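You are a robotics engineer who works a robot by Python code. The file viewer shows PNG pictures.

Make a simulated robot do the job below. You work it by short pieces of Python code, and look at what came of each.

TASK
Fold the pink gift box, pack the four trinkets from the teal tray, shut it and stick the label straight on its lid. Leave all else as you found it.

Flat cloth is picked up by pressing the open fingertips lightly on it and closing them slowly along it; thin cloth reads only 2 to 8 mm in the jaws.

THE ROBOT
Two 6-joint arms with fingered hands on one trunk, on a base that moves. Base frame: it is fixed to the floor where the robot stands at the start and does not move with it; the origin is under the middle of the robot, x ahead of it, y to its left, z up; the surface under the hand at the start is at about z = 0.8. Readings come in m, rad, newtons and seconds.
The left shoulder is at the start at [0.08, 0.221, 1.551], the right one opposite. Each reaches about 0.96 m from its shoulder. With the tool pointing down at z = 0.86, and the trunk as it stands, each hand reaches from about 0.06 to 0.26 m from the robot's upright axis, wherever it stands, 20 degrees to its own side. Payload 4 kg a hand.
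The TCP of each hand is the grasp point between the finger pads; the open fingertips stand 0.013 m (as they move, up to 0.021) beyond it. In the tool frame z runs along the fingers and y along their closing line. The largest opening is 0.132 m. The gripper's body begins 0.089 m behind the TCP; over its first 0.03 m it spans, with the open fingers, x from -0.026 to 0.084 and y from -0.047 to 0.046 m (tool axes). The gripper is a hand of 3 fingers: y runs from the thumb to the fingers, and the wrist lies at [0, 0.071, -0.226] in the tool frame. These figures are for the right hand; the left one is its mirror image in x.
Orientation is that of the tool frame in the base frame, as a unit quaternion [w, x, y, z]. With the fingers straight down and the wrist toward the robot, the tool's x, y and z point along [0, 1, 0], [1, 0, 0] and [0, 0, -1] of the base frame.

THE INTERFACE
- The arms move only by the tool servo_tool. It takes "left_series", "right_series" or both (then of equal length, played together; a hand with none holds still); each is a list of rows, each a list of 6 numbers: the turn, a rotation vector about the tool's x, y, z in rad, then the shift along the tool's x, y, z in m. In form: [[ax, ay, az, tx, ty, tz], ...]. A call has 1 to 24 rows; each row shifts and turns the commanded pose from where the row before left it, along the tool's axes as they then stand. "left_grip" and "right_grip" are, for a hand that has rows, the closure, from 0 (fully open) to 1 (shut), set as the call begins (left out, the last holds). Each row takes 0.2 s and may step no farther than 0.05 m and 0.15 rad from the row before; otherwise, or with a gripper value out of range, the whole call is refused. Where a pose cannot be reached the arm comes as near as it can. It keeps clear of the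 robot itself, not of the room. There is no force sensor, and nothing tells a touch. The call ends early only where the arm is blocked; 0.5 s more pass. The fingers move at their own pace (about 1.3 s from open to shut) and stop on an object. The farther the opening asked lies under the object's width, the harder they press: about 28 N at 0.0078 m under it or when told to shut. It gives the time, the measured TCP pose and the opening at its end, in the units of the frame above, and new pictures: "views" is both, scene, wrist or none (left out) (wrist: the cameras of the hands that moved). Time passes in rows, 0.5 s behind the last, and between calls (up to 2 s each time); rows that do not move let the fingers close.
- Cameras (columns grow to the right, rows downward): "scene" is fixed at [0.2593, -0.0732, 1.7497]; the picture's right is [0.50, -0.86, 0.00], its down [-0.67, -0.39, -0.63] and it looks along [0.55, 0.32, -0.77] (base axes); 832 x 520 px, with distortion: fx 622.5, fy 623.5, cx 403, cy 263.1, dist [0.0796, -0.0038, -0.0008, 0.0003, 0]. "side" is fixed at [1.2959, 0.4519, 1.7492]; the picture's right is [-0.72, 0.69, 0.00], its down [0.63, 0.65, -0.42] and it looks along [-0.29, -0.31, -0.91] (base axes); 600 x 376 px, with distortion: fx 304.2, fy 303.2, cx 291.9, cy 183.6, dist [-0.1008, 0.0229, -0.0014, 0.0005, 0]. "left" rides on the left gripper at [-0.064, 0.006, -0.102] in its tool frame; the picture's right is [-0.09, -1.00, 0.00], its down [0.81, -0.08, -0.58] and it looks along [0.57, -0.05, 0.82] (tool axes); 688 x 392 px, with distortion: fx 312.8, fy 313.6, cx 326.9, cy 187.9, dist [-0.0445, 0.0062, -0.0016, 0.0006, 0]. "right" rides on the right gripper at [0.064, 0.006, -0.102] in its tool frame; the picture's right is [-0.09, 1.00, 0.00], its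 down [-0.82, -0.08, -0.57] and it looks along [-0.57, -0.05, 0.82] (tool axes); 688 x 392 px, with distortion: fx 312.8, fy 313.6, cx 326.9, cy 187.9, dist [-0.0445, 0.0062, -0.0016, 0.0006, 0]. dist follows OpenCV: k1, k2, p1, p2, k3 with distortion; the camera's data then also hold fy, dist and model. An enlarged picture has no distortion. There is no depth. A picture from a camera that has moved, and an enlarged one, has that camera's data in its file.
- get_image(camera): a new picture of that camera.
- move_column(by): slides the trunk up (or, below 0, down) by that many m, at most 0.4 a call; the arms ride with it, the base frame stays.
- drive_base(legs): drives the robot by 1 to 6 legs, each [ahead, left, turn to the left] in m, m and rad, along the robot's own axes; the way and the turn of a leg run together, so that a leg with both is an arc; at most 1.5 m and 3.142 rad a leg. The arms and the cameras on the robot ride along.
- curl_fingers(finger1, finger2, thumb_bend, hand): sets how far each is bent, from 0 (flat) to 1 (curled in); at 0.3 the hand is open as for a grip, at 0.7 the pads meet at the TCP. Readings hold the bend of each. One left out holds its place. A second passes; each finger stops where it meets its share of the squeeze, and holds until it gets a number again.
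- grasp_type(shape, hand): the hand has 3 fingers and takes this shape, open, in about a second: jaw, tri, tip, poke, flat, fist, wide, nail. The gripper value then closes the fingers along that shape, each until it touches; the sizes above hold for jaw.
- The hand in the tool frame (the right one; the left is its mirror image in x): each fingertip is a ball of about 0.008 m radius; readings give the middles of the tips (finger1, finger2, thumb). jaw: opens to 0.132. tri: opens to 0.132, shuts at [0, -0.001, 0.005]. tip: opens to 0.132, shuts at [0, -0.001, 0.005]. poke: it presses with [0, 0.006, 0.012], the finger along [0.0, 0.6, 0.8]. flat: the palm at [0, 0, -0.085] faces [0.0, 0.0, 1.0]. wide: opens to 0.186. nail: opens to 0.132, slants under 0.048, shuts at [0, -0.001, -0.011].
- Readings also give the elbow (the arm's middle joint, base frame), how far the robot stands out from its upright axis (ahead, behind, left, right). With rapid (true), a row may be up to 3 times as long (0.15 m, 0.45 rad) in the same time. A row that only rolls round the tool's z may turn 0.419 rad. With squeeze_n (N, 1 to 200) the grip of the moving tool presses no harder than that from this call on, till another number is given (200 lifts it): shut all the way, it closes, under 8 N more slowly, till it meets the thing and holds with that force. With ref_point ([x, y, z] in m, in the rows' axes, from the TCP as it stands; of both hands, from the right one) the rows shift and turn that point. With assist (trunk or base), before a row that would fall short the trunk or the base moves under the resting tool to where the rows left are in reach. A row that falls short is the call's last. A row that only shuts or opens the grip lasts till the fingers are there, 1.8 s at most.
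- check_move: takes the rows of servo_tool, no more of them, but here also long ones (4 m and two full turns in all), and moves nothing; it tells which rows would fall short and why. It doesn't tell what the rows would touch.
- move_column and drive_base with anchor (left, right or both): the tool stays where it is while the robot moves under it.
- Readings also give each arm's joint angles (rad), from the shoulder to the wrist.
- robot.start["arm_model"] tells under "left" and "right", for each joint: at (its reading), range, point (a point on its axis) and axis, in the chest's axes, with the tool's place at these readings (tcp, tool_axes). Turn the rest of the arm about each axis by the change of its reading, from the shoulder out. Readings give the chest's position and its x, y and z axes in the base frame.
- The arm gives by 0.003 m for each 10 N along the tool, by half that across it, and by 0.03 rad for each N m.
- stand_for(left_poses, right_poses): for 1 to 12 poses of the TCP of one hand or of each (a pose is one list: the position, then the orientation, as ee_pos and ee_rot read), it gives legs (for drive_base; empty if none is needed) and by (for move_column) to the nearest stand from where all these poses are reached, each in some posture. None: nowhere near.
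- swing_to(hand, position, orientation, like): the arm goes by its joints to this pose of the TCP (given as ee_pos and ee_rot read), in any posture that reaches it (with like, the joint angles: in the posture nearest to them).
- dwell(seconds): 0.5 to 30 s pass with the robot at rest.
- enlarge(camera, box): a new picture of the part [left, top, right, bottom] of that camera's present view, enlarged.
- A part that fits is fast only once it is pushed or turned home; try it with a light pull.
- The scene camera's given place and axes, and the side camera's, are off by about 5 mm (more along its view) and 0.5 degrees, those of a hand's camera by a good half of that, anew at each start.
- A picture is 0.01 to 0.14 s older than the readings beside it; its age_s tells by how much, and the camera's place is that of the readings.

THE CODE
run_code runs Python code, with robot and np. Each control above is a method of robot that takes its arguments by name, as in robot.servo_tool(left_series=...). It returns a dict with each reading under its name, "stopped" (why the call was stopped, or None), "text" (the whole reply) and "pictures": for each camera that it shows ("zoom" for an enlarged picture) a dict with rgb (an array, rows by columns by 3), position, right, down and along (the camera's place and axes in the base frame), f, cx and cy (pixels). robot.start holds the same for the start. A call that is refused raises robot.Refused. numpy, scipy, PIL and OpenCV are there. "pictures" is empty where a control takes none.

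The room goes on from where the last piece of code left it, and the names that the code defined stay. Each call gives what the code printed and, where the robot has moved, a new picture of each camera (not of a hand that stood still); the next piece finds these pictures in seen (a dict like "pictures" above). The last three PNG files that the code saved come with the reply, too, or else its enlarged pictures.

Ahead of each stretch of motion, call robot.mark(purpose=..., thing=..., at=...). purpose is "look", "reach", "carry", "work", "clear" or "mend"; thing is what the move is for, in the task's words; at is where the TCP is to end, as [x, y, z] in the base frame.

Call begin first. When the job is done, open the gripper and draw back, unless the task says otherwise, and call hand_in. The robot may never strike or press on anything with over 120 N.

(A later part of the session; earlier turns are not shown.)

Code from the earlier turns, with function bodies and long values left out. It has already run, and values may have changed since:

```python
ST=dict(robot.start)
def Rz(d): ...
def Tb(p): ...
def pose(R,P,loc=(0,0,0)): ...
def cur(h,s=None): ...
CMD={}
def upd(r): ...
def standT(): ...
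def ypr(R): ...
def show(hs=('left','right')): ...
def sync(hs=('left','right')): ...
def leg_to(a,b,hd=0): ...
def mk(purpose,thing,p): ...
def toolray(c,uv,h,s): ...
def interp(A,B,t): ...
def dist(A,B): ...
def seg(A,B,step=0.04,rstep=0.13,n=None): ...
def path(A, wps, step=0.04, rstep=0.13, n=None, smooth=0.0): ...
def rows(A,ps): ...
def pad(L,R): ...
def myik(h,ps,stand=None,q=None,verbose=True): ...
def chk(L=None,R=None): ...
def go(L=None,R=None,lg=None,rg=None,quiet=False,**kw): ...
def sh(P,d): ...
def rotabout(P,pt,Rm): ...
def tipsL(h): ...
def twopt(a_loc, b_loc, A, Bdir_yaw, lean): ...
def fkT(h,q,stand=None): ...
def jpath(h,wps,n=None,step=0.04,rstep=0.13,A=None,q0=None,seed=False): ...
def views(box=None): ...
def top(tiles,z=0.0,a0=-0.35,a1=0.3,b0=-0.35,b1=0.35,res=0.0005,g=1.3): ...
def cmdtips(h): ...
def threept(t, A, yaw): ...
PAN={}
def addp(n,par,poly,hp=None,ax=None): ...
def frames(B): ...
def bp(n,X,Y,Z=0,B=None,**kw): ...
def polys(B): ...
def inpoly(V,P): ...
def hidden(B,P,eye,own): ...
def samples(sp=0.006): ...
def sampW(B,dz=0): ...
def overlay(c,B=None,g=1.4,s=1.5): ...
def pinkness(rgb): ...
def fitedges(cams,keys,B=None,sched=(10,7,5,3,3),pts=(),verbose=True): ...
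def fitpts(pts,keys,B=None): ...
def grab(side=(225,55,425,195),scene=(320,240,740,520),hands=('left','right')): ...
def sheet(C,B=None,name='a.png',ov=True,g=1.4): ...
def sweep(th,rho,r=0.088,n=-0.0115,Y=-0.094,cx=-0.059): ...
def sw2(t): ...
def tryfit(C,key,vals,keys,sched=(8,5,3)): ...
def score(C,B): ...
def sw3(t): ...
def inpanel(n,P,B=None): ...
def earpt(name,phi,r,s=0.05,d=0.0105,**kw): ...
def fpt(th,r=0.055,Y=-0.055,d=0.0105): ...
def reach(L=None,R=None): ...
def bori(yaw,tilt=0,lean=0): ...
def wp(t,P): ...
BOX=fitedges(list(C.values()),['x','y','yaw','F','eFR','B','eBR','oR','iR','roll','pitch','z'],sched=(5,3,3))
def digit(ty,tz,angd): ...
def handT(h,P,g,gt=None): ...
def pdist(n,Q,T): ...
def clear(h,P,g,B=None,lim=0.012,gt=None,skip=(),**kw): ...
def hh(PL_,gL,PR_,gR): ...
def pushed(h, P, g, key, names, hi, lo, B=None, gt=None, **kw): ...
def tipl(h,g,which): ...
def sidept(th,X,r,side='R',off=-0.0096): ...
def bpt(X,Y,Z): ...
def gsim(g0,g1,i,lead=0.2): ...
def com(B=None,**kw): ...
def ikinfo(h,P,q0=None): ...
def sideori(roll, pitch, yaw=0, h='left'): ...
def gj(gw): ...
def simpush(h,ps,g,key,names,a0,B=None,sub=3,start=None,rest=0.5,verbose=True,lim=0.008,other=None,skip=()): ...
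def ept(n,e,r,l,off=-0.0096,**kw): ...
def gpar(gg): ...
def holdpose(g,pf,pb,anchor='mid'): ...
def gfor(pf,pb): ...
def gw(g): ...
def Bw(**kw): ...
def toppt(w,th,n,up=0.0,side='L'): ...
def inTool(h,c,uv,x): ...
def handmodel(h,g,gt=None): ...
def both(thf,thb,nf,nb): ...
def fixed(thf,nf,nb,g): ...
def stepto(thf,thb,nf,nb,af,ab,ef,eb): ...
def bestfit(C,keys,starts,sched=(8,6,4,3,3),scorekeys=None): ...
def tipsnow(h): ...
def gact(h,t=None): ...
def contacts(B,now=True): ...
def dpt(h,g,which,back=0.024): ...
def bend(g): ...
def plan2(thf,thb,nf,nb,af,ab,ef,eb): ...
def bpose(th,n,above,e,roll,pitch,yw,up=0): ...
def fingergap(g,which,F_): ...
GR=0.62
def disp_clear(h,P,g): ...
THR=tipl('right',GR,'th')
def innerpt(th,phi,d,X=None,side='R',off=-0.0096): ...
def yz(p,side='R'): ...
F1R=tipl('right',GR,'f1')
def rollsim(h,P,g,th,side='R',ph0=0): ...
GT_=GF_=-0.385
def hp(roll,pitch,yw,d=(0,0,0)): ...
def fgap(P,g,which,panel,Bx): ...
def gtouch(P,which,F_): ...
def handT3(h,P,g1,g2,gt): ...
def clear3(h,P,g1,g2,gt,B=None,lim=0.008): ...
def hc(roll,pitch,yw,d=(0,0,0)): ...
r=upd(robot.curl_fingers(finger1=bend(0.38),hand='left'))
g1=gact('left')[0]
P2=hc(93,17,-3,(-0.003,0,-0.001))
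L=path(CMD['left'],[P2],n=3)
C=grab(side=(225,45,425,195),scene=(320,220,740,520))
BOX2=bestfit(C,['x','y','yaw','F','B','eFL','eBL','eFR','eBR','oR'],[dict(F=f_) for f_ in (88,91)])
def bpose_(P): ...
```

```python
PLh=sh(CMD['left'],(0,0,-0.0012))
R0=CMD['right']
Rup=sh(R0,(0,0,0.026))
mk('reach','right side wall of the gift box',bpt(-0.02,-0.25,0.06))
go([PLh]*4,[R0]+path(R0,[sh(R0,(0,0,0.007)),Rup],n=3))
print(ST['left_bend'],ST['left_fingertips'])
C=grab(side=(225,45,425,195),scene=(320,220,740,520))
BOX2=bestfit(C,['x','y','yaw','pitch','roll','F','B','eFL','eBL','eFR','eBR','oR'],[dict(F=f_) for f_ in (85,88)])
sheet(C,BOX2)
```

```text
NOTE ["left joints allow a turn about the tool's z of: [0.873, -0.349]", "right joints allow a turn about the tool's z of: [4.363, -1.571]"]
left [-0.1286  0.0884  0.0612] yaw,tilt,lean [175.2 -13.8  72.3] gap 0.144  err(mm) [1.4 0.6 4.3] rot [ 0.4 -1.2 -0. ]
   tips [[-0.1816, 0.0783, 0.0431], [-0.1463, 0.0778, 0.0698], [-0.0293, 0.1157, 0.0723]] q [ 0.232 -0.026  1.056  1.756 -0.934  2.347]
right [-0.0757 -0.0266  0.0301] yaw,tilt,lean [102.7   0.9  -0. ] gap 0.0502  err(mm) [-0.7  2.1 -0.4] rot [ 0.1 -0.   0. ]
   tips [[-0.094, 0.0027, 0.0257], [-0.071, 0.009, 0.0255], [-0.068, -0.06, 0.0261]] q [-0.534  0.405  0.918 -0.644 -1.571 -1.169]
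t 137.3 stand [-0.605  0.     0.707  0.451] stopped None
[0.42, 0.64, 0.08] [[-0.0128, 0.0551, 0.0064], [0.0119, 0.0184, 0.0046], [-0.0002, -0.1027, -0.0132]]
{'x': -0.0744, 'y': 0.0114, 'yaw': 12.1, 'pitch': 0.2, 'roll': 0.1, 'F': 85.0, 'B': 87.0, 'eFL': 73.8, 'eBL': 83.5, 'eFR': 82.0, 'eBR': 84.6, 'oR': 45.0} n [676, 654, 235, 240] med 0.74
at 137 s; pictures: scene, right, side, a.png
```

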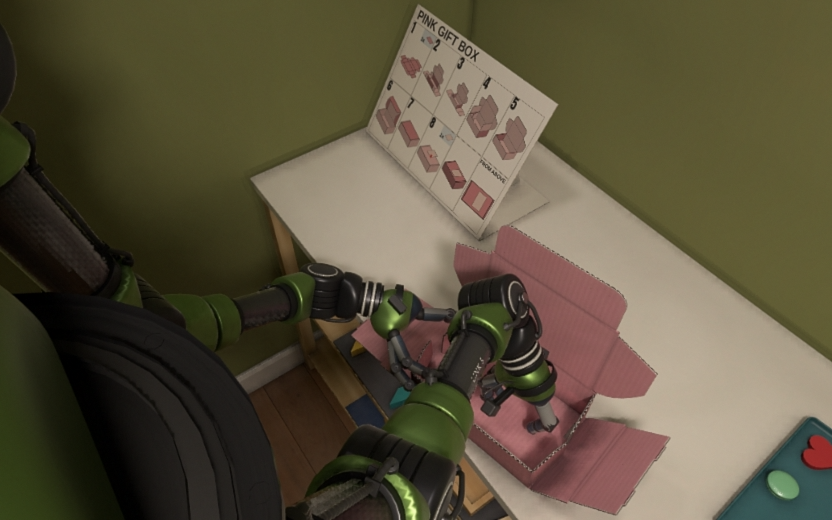

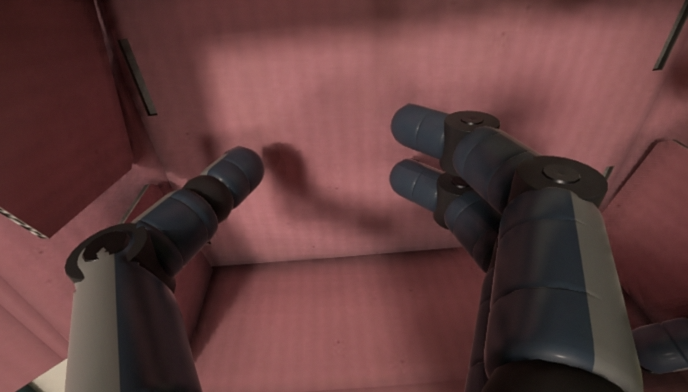

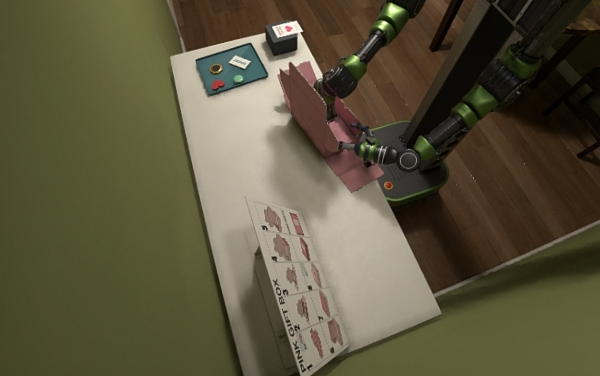

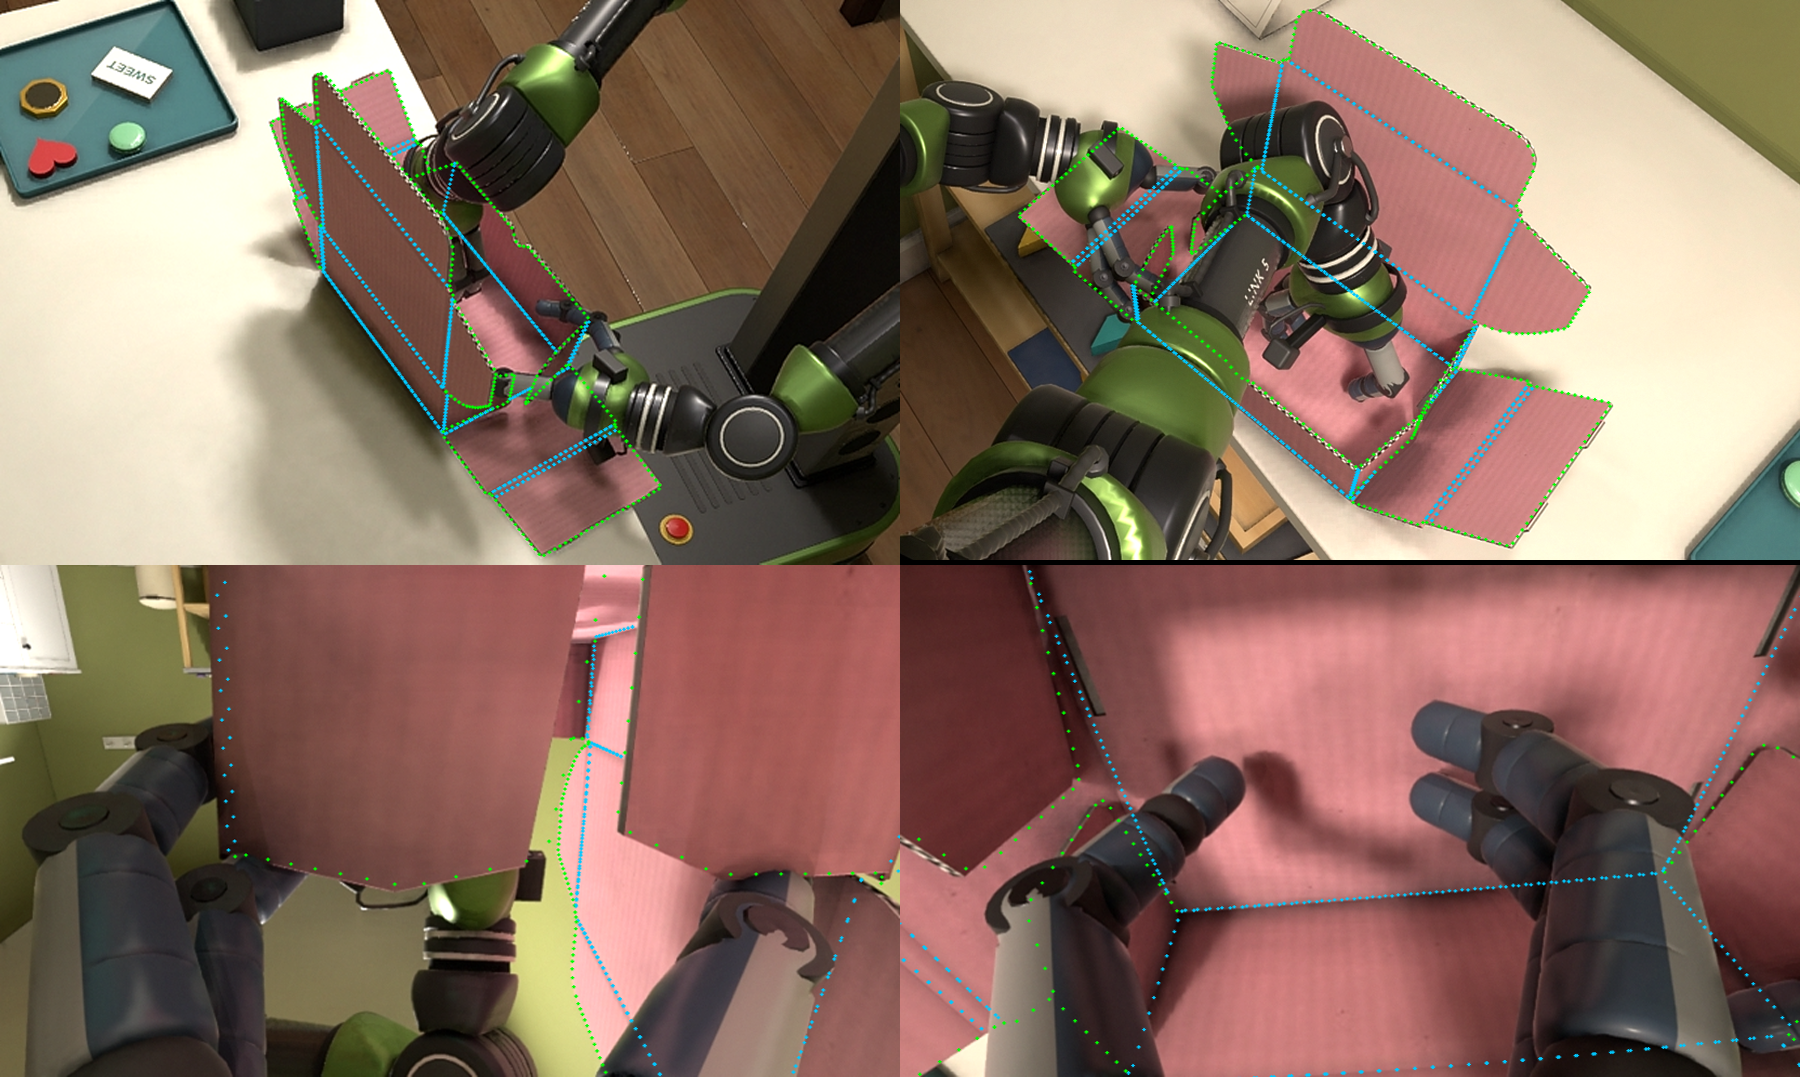

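```python
BOX.update(BOX2); BOX['pitch']=0; BOX['roll']=0
TH0=45
def fpose(th,ph,d,yaw,tilt,lean=0,X=None,off=-0.0096,loc=None,side='R'):
    return pose(bori(yaw,tilt,lean),innerpt(th,ph,d,X,side,off),F1R if loc is None else loc)
ex=[(bpt(-0.009,-0.042,0.065),bori(90,2,-1)),(bpt(-0.012,-0.06,0.12),bori(86,8,-5)),(bpt(-0.018,-0.15,0.165),bori(76,30,-12)),(bpt(-0.022,-0.24,0.155),bori(65,54,-8)),(bpt(-0.02,-0.272,0.10),bori(62,62,-2))]
pre=sh(fpose(TH0,0,0.048,62,63,off=-0.02),bpt(0,-0.012,0)-bpt(0,0,0))
Rex=path(CMD['right'],ex+[pre],step=0.04,rstep=0.13,smooth=0.6)
for P in Rex: print(bpose_(P),clear('right',P,GR,lim=0.015),hh(CMD['left'],0.5,P,GR),disp_clear('right',P,GR))
print(reach(None,Rex)); myik('right',Rex)
ph1=[fpose(TH0,ph,0.048,62+11*ph/96,63+4*ph/96) for ph in (4,18,32,48,64,80,96)]
p0=0
for P in ph1:
    s=rollsim('right',P,GR,TH0,ph0=p0); print(bpose_(P),s,'f1',yz(P[0]+P[1]@F1R),'th',yz(P[0]+P[1]@THR))
print(reach(None,Rex+ph1)); Q=myik('right',Rex+ph1)
```

```text
([-0.0095, -0.0444, 0.0687], [89.5, 2.8, -1.5]) {} thtip/f2mid 69 thprox 308
([-0.0112, -0.0564, 0.1047], [87.1, 6.6, -4.0]) {} thtip/f2tip 98 thprox 297
([-0.0132, -0.0774, 0.1287], [84.3, 12.1, -6.6]) {} thtip/f1tip 129 thprox 278
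([-0.015, -0.105, 0.1425], [81.4, 18.8, -9.0]) {} thtip/f1tip 161 thprox 250
([-0.0168, -0.1326, 0.1563], [78.1, 25.6, -11.0]) {} thtip/f1tip 193 thprox 224
([-0.0184, -0.1597, 0.1629], [74.7, 32.7, -11.7]) {} thtip/f1tip 223 thprox 198
([-0.0196, -0.1862, 0.161], [71.4, 39.8, -10.9]) {} thtip/f1tip 248 thprox 169
([-0.0208, -0.2127, 0.158], [68.1, 46.8, -9.7]) {'iR': 'thtip 12.8'} thtip/f1tip 274 thprox 141
([-0.0216, -0.2381, 0.1506], [65.2, 53.5, -7.8]) {} thtip/f1tip 297 thprox 112
([-0.0208, -0.259, 0.1223], [63.1, 58.8, -4.5]) {} thtip/f1tip 311 palm 75
([-0.016, -0.2665, 0.0873], [62.1, 62.0, -1.6]) {'iR': 'f1tip 6.4'} thtip/f1tip 312 palm 35
([-0.0065, -0.2584, 0.0509], [62.0, 63.0, 0.0]) {'iR': 'f1mid 13.1', 'table': 'thmid 12.2'} thtip/f1tip 300 wrist 17
every row is in reach
right 12 rows; ik err 0.0000 margin,row,joint (np.float64(0.28), 2, 4) max dq 0.27 q end [ 0.39  0.42  0.76  0.42 -1.26 -1.82]
([-0.0063, -0.2368, 0.0611], [62.5, 63.2, 0.0]) (np.float64(8.0), 'f1mid', np.float64(0.071), np.float64(-0.015), {}) f1 [-0.0966  0.0884] th [-0.1298  0.0289]
([-0.0056, -0.2274, 0.0697], [64.1, 63.8, 0.0]) (np.float64(18.0), 'f1tip', np.float64(0.048), np.float64(-0.008), {}) f1 [-0.0875  0.0972] th [-0.1202  0.0374]
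([-0.0048, -0.2162, 0.076], [65.7, 64.3, 0.0]) (np.float64(0.0), 'f2tip', np.float64(0.052), np.float64(0.014), {}) f1 [-0.0766  0.1036] th [-0.1088  0.0436]
([-0.004, -0.2019, 0.0798], [67.5, 65.0, 0.0]) (np.float64(0.0), 'f2tip', np.float64(0.045), np.float64(0.014), {}) f1 [-0.0627  0.1076] th [-0.0943  0.0472]
([-0.0032, -0.187, 0.0797], [69.3, 65.7, 0.0]) (np.float64(0.0), 'thtip', np.float64(0.007), np.float64(-0.007), {}) f1 [-0.0483  0.1077] th [-0.0792  0.047 ]
([-0.0024, -0.1726, 0.0757], [71.2, 66.3, -0.0]) (np.float64(0.0), 'thtip', np.float64(-0.006), np.float64(-0.006), {'oR': 'thtip 5.9', 'sR': 'thtip 6.0'}) f1 [-0.0344  0.104 ] th [-0.0646  0.0429]
([-0.0016, -0.1598, 0.0682], [73.0, 67.0, 0.0]) (np.float64(0.0), 'palm', np.float64(0.104), np.float64(-0.03), {'oR': 'thtip 2.1', 'sR': 'thdist 9.7'}) f1 [-0.022   0.0967] th [-0.0515  0.0353]
every row is in reach
right 19 rows; ik err 0.0000 margin,row,joint (np.float64(0.28), 2, 4) max dq 0.27 q end [ 0.23  0.37  0.86  0.48 -1.33 -1.84]
at 137 s; pictures: scene, side
```

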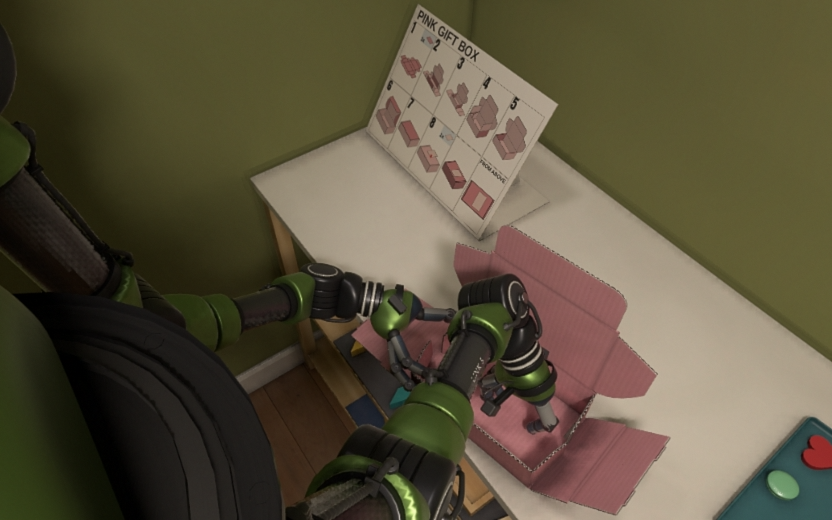

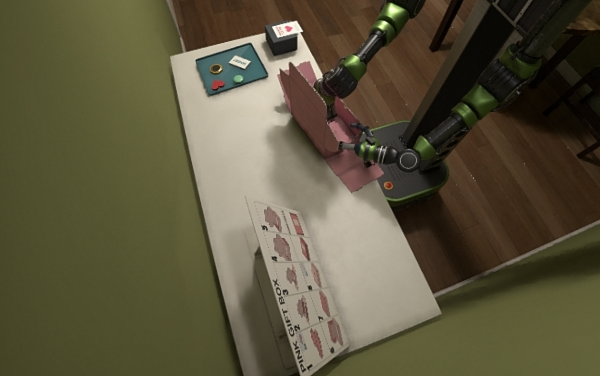

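```python
ex=[(bpt(-0.009,-0.042,0.065),bori(90,2,-1)),(bpt(-0.012,-0.06,0.12),bori(86,8,-5)),(bpt(-0.018,-0.15,0.168),bori(76,30,-12)),(bpt(-0.022,-0.245,0.158),bori(65,54,-8)),(bpt(-0.02,-0.279,0.10),bori(62,62,-2))]
pre=sh(fpose(TH0,0,0.048,62,63,off=-0.018),bpt(0,-0.012,0.003)-bpt(0,0,0))
Rex=path(CMD['right'],ex+[pre],step=0.04,rstep=0.13,smooth=0.5)
dense=path(Rex[0],Rex[1:],n=80)
def minclear(h,ps,g,B=None,skip=()):
    B=B or BOX; T=frames(B); out={}
    for k,P in enumerate(ps):
        Q,r,N=handT(h,P,g)
        for n in PAN:
            if n in skip: continue
            d,q=pdist(n,Q,T); d=d-r; i=d.argmin()
            if d[i]<0.02 and (n not in out or d[i]*1000<out[n][0]): out[n]=(round(float(d[i])*1000,1),str(N[i]),k)
    return out
print(minclear('right',dense,GR),min(int(disp_clear('right',P,GR).split()[1]) for P in dense))
mc=minclear('right',dense,GR)
assert min(v[0] for v in mc.values())>6.5
mk('reach','right side wall of the gift box',pre[0])
go(None,Rex,quiet=True)
mk('work','right inner wall of the gift box',ph1[-1][0])
go(None,ph1)
C=grab(side=(225,45,425,195),scene=(320,220,740,520))
BOX2=bestfit(C,['x','y','yaw','F','B','eFR','eBR','oR','sR','iR'],[dict(oR=o,sR=(141-o)/2,iR=(141-o)/2) for o in (45,55,65)])
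sheet(C,BOX2)
```

```text
{'iR': (7.5, 'f1tip', 74)} 21
NOTE ["right joints allow a turn about the tool's z of: [0.524, -1.047]"]
NOTE ["right joints allow a turn about the tool's z of: [0.524, -1.047]"]
right [-0.0436 -0.1461  0.0695] yaw,tilt,lean [85.4 67.   0. ] gap 0.051  err(mm) [-1.2 -0.9  0.8] rot [0.  0.  0.3]
   tips [[-0.0536, -0.128, 0.0975], [-0.0298, -0.1293, 0.0984], [-0.0442, -0.1563, 0.0366]] q [ 0.225  0.356  0.883  0.482 -1.339 -1.847]
t 142.3 stand [-0.605 -0.002  0.708  0.451] stopped None
{'x': -0.0744, 'y': 0.0107, 'yaw': 12.4, 'F': 84.7, 'B': 87.2, 'eFR': 72.9, 'eBR': 73.1, 'oR': 73.0, 'sR': 80.4, 'iR': -17.7} n [681, 583, 251, 131] med 0.73
at 142 s; pictures: scene, right, side, a.png
```

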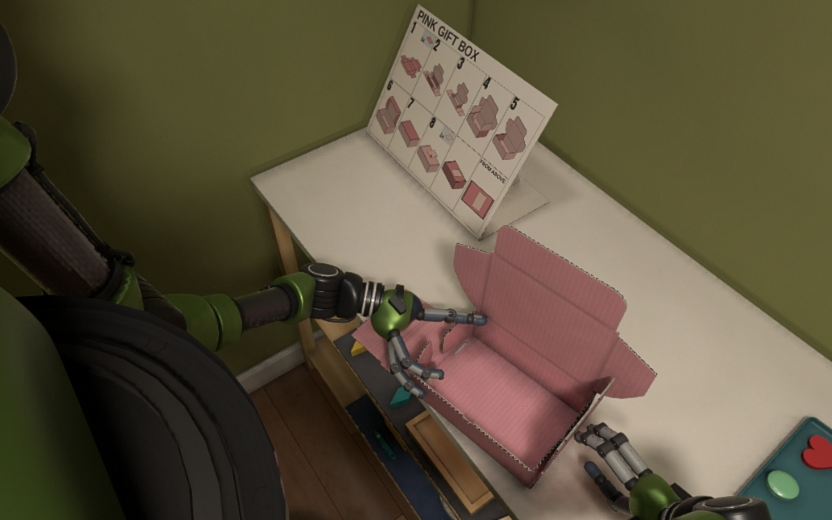

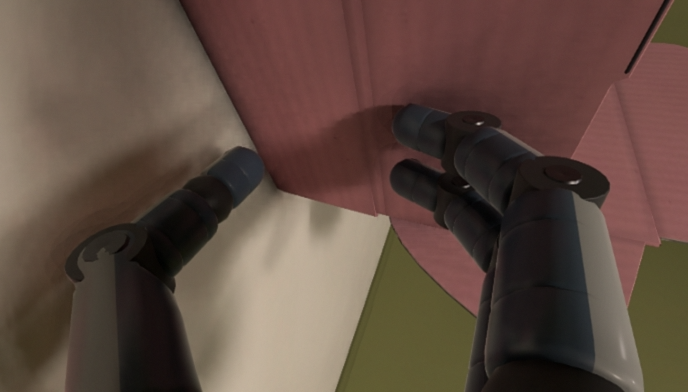

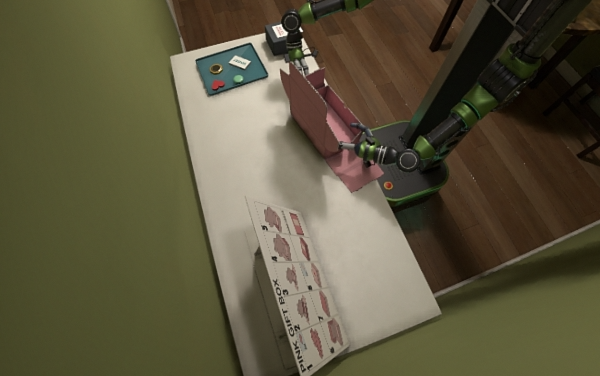

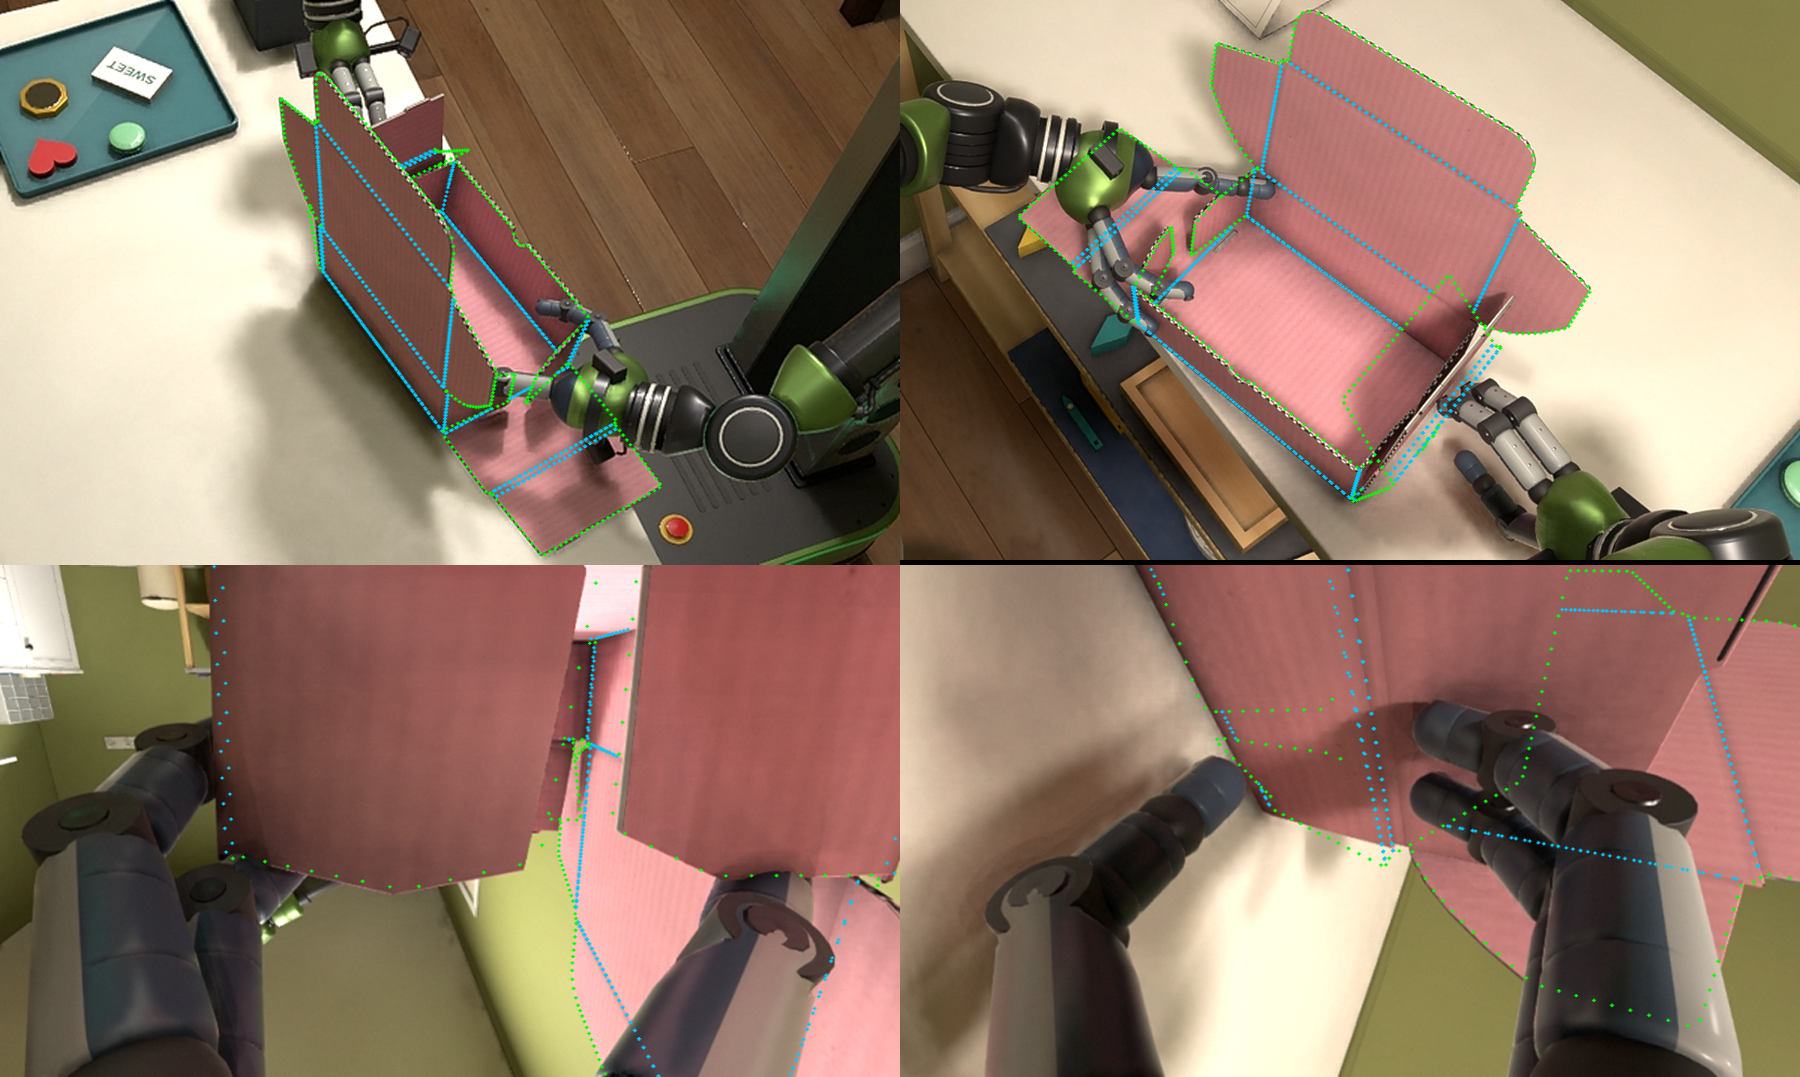

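```python
BOX2=bestfit(C,['x','y','yaw','F','B','eFR','eBR','oR','sR'],[dict(oR=o,sR=0,iR=0,eFR=88,eBR=88) for o in (78,83,88)])
sheet(C,BOX2); BOX.update(BOX2)
G2=0.52; F1=tipl('right',G2,'f1'); TH2=tipl('right',G2,'th')
K=[(87,0,0.055,78,61),(94,12,0.056,81,56),(94,30,0.056,84,49),(94,48,0.055,87,41),(93.5,66,0.055,89,33),(93,84,0.054,90,26),(92,102,0.053,90,18),(91,120,0.053,90,10),(90,138,0.053,90,3)]
def fp2(th,ph,d,yaw,tilt,loc=None): return pose(bori(yaw,tilt),innerpt(th,ph,d,-0.012),F1 if loc is None else loc)
ph2=[fp2(*k) for k in K]
for k,P in zip(K,ph2):
    Bx=Bw(oR=k[0],sR=k[1]/2,iR=k[1]/2)
    print(k,bpose_(P),'f1',yz(P[0]+P[1]@F1),'th',yz(P[0]+P[1]@TH2),clear('right',P,G2,Bx,lim=0.012),hh(CMD['left'],0.5,P,G2))
print(reach(None,ph2)); Q=myik('right',ph2)
```

```text
{'x': -0.0744, 'y': 0.0107, 'yaw': 12.4, 'F': 84.6, 'B': 87.2, 'eFR': 86.4, 'eBR': 88.7, 'oR': 86.7, 'sR': -3.0} n [696, 834, 257, 151] med 0.74
(87, 0, 0.055, 78, 61) ([-0.0052, -0.1591, 0.1041], [78.0, 61.0, 0.0]) f1 [-0.016   0.1364] th [-0.0575  0.0666] {'iR': 'f1tip 0.0'} thtip/f1tip 213
(94, 12, 0.056, 81, 56) ([-0.0043, -0.132, 0.108], [81.0, 56.0, 0.0]) f1 [0.0134 0.138 ] th [-0.0337  0.072 ] {'iR': 'f1tip -0.0'} thtip/f1tip 186
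(94, 30, 0.056, 84, 49) ([-0.0032, -0.117, 0.1062], [84.0, 49.0, 0.0]) f1 [0.0314 0.1329] th [-0.023   0.0729] {'iR': 'f1tip -0.0'} thtip/f1tip 168
(94, 48, 0.055, 87, 41) ([-0.0018, -0.1051, 0.0997], [87.0, 41.0, 0.0]) f1 [0.0462 0.122 ] th [-0.0156  0.07  ] {'eFR': 'thtip 8.1', 'oR': 'thtip 11.7', 'iR': 'f1tip 0.0'} thtip/f1tip 150
(93.5, 66, 0.055, 89, 33) ([-0.0006, -0.0969, 0.0908], [89.0, 33.0, 0.0]) f1 [0.0568 0.1082] th [-0.0113  0.0653] {'eFR': 'thtip 3.8', 'eBR': 'thtip 6.8', 'oR': 'thtip 6.4', 'sR': 'thtip 10.6', 'iR': 'f1tip -0.0'} thtip/f2tip 135
(93, 84, 0.054, 90, 26) ([-0.0, -0.0934, 0.0789], [90.0, 26.0, 0.0]) f1 [0.0619 0.0918] th [-0.0107  0.0575] {'eFR': 'thtip 3.4', 'eBR': 'thtip 4.5', 'oR': 'thtip 4.9', 'iR': 'f1tip -0.0'} thtip/f2tip 125
(92, 102, 0.053, 90, 18) ([0.0, -0.0955, 0.0678], [90.0, 18.0, 0.0]) f1 [0.0613 0.0753] th [-0.0154  0.0514] {'eFR': 'thtip 7.0', 'eBR': 'thtip 8.8', 'oR': 'thtip 8.4', 'iR': 'f1tip 0.0'} thtip/f2tip 122
(91, 120, 0.053, 90, 10) ([-0.0, -0.1006, 0.0571], [90.0, 10.0, 0.0]) f1 [0.0568 0.0591] th [-0.0224  0.0461] {'iR': 'f1tip -0.0'} thtip/f2mid 121
(90, 138, 0.053, 90, 3) ([-0.0, -0.1094, 0.0475], [90.0, 3.0, 0.0]) f1 [0.0479 0.0445] th [-0.0323  0.0413] {'iR': 'f1tip -0.0'} thtip/f2mid 124
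every row is in reach
right 9 rows; ik err 0.0000 margin,row,joint (np.float64(0.46), 4, 4) max dq 0.20 q end [-0.37  0.36  1.04 -0.64 -1.53 -1.34]
at 142 s; pictures: scene, side, a.png
```

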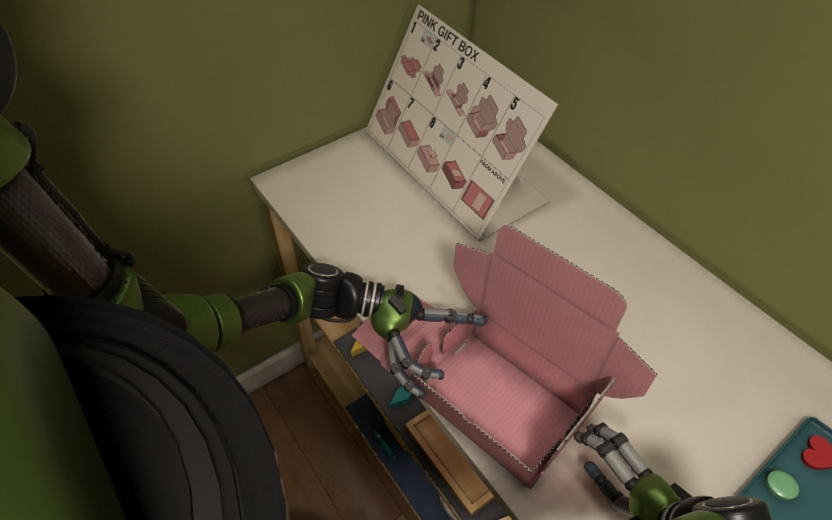

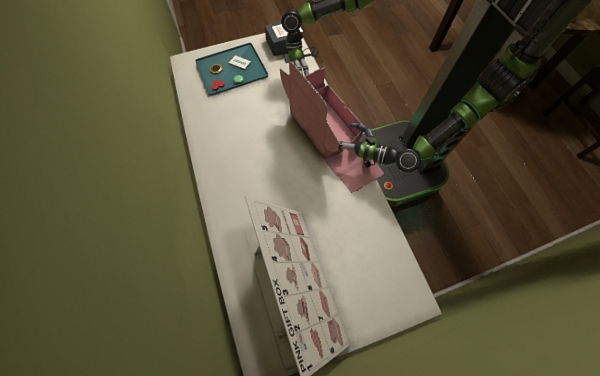

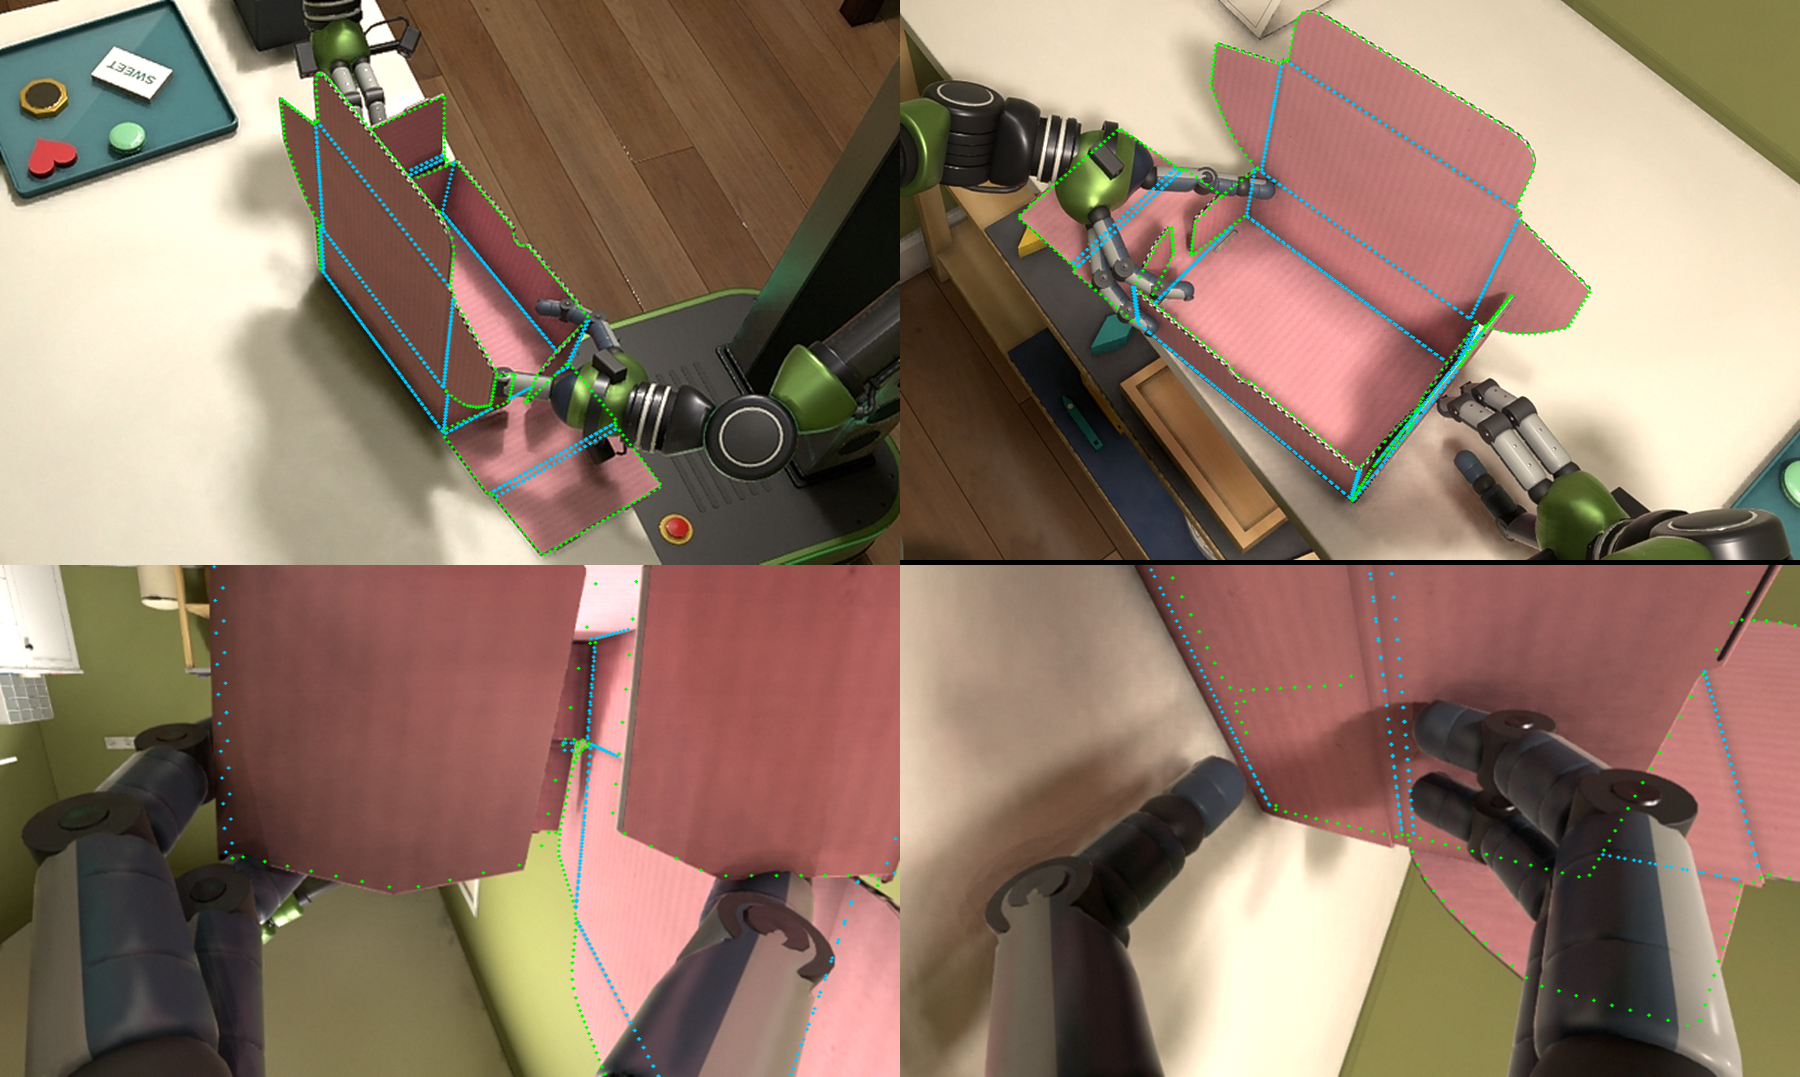

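```python
mk('work','right inner wall of the gift box',ph2[3][0])
go(None,path(CMD['right'],[ph2[0]],n=2)+path(ph2[0],ph2[1:4],n=4),rg=G2)
C=grab(side=(225,45,425,195),scene=(320,220,740,520))
BOX2=bestfit(C,['x','y','yaw','roll','F','B','eFR','eBR','oR','sR'],[dict(oR=o,sR=s,iR=0,eFR=e,eBR=e) for o,s,e in ((92,50,92),(97,42,100),(105,25,110),(113,5,120))])
sheet(C,BOX2)
```

```text
NOTE ["right joints allow a turn about the tool's z of: [1.222, -1.222]"]
right [-0.0536 -0.0928  0.1014] yaw,tilt,lean [99.5 41.  -0. ] gap 0.0625  err(mm) [-0.1 -0.4  1.2] rot [ 0.  -0.   0.1]
   tips [[-0.0713, -0.0611, 0.1237], [-0.0472, -0.0579, 0.1237], [-0.0492, -0.1208, 0.0711]] q [-0.066  0.295  1.265  0.017 -1.56  -1.665]
t 144.1 stand [-0.605 -0.002  0.708  0.451] stopped None
{'x': -0.074, 'y': 0.0099, 'yaw': 12.4, 'roll': -0.3, 'F': 84.2, 'B': 87.1, 'eFR': 442.5, 'eBR': -8.0, 'oR': 88.0, 'sR': 55.8} n [658, 637, 232, 265] med 0.76
at 144 s; pictures: scene, right, side, a.png
```

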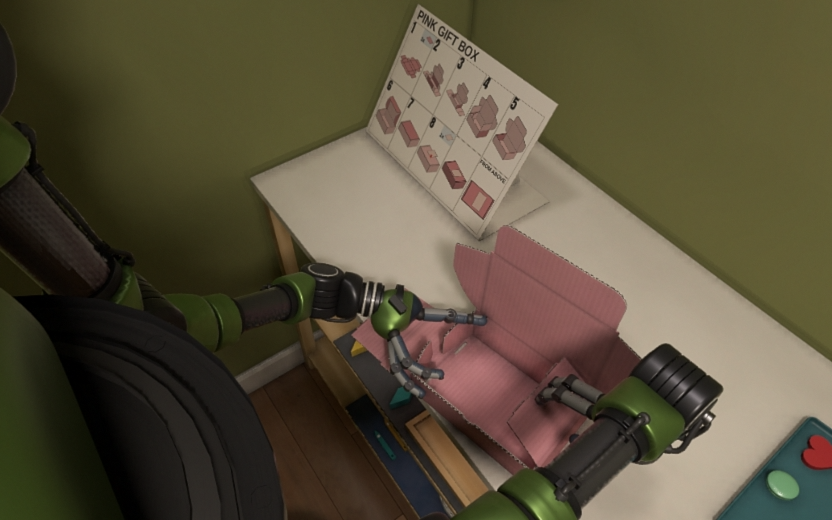

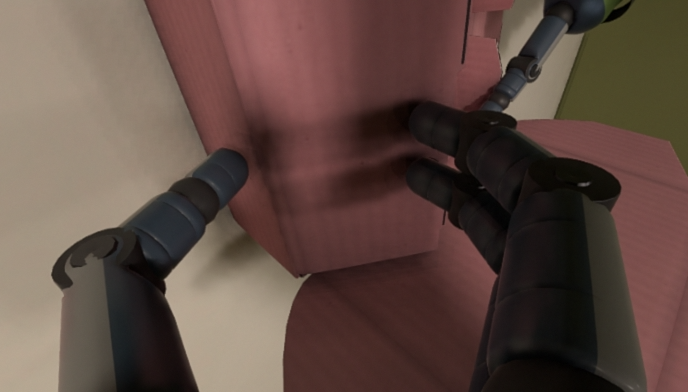

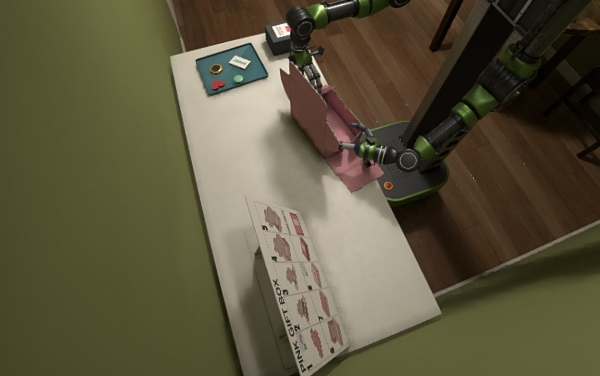

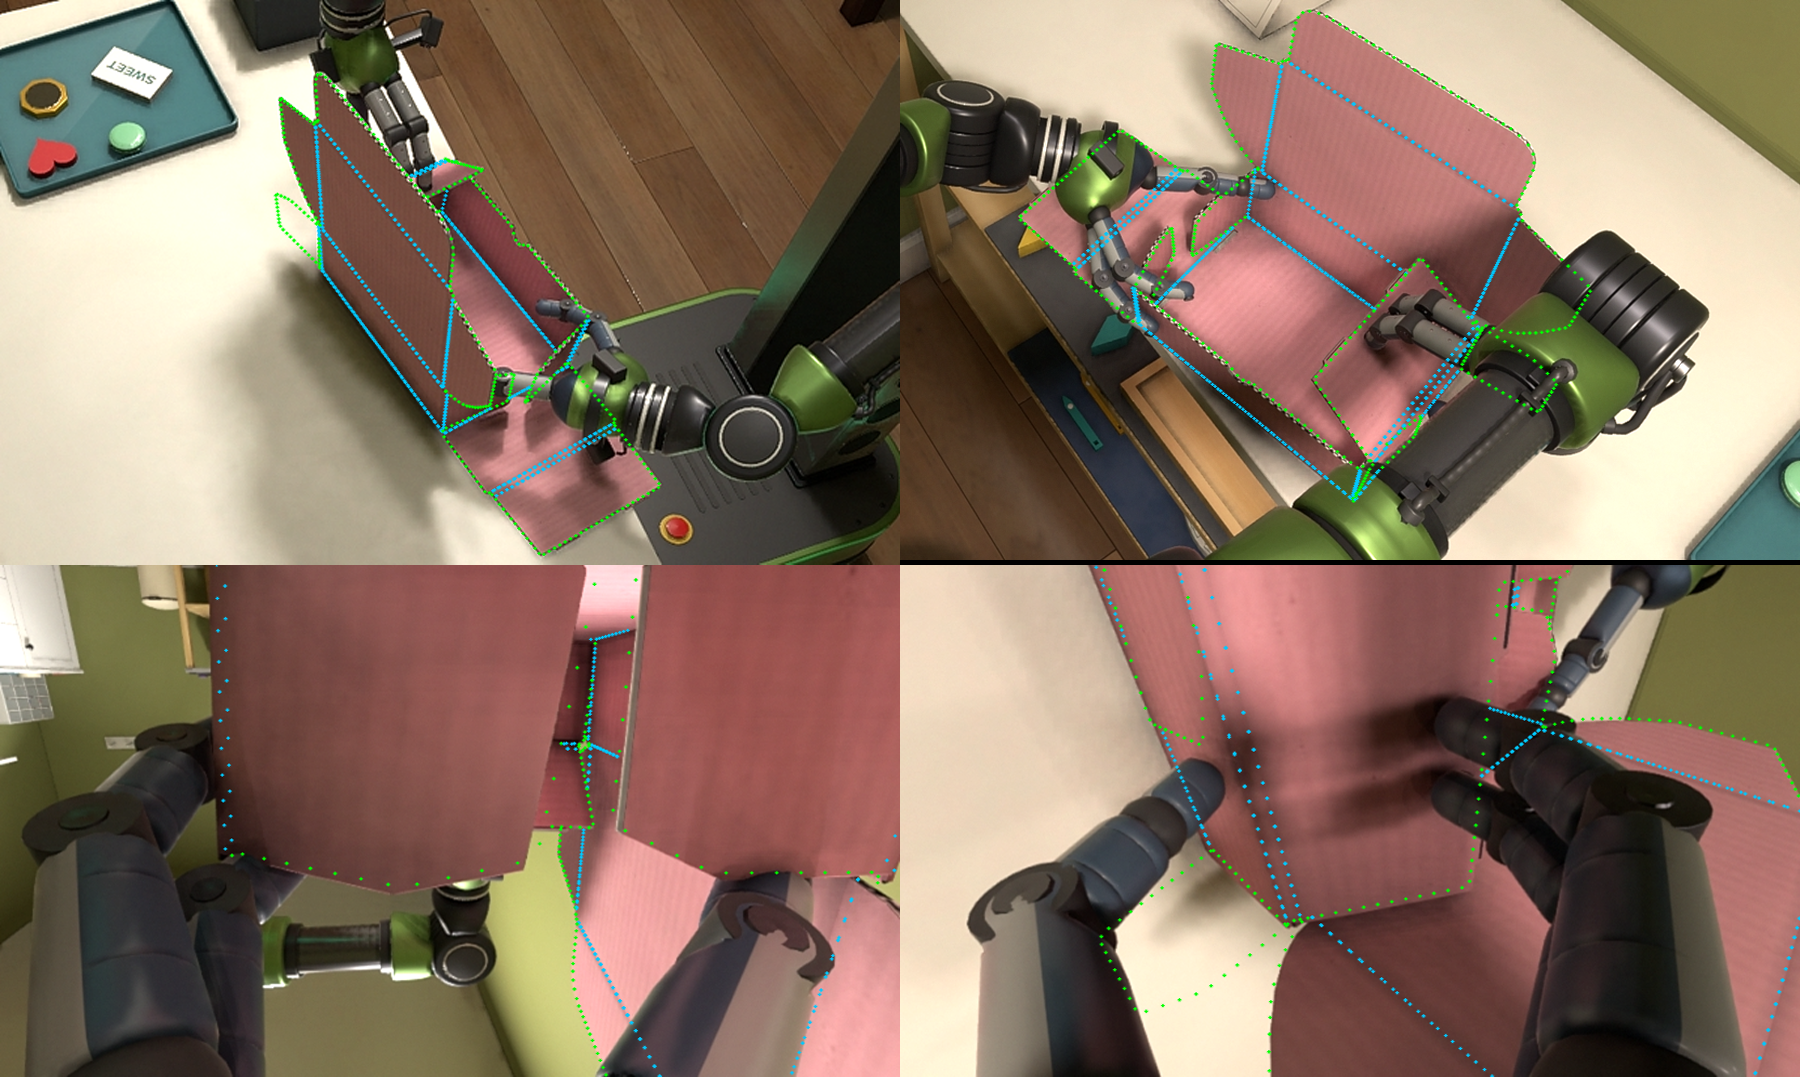

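```python
BOX.update(BOX2); BOX.update(eFR=90,eBR=90,roll=0,oR=90)
K=[(90.5,70,0.056,89,33),(90.5,87,0.056,90,25),(90.5,104,0.055,90,17),(90,120,0.054,90,9),(90,134,0.053,90,3),(90,146,0.052,90,0)]
ph3=[fp2(*k) for k in K]
for k,P in zip(K,ph3):
    Bx=Bw(oR=k[0],sR=k[1]/2,iR=k[1]/2)
    print(k,bpose_(P),'f1',yz(P[0]+P[1]@F1),'th',yz(P[0]+P[1]@TH2),clear('right',P,G2,Bx,lim=0.012))
print(reach(None,ph3))
mk('work','right inner wall of the gift box',ph3[-1][0])
go(None,ph3)
C=grab(side=(225,45,425,195),scene=(320,220,740,520))
BOX2=bestfit(C,['x','y','yaw','F','B','oR','sR','iR'],[dict(oR=o,sR=s,iR=i) for o,s,i in ((90,73,73),(86,80,70),(88,90,58))])
sheet(C,BOX2)
```

```text
(90.5, 70, 0.056, 89, 33) ([-0.0006, -0.0995, 0.0905], [89.0, 33.0, 0.0]) f1 [0.0542 0.1079] th [-0.0139  0.065 ] {'eFR': 'thtip 10.0', 'eBR': 'thtip 10.4', 'oR': 'thtip 5.7', 'sR': 'thtip 9.8', 'iR': 'f1tip -0.0'}
(90.5, 87, 0.056, 90, 25) ([-0.0, -0.095, 0.0793], [90.0, 25.0, 0.0]) f1 [0.0606 0.0916] th [-0.0126  0.0585] {'eFR': 'thtip 9.0', 'eBR': 'thtip 7.8', 'oR': 'thtip 4.3', 'iR': 'f2tip -0.0'}
(90.5, 104, 0.055, 90, 17) ([-0.0, -0.0958, 0.0676], [90.0, 17.0, 0.0]) f1 [0.0611 0.0744] th [-0.016   0.0519] {'eFR': 'thtip 11.7', 'eBR': 'thtip 10.9', 'oR': 'thtip 7.6', 'iR': 'f2tip 0.0'}
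(90, 120, 0.054, 90, 9) ([0.0, -0.1008, 0.0583], [90.0, 9.0, 0.0]) f1 [0.0566 0.0596] th [-0.0228  0.048 ] {'iR': 'f1tip 0.0'}
(90, 134, 0.053, 90, 3) ([-0.0, -0.1073, 0.0507], [90.0, 3.0, 0.0]) f1 [0.0501 0.0478] th [-0.0302  0.0446] {'iR': 'f1tip -0.0'}
(90, 146, 0.052, 90, 0) ([-0.0, -0.1147, 0.0444], [90.0, -0.0, 0.0]) f1 [0.0424 0.0394] th [-0.0379  0.0404] {'iR': 'f2tip -0.0'}
every row is in reach
NOTE ["right joints allow a turn about the tool's z of: [4.538, -1.396]"]
right [-0.0506 -0.101   0.0471] yaw,tilt,lean [102.7   0.2  -0.1] gap 0.0635  err(mm) [-1.2  1.2  2.2] rot [ 0.3 -0.   0.3]
   tips [[-0.0714, -0.0642, 0.0417], [-0.0478, -0.0597, 0.0424], [-0.0418, -0.1413, 0.0426]] q [-0.386  0.351  1.045 -0.686 -1.545 -1.328]
t 146.0 stand [-0.604  0.     0.707  0.565] stopped None
{'x': -0.0737, 'y': 0.0104, 'yaw': 12.4, 'F': 84.6, 'B': 87.3, 'oR': 89.2, 'sR': 14.2, 'iR': 122.0} n [623, 573, 235, 142] med 0.74
at 146 s; pictures: scene, right, side, a.png
```

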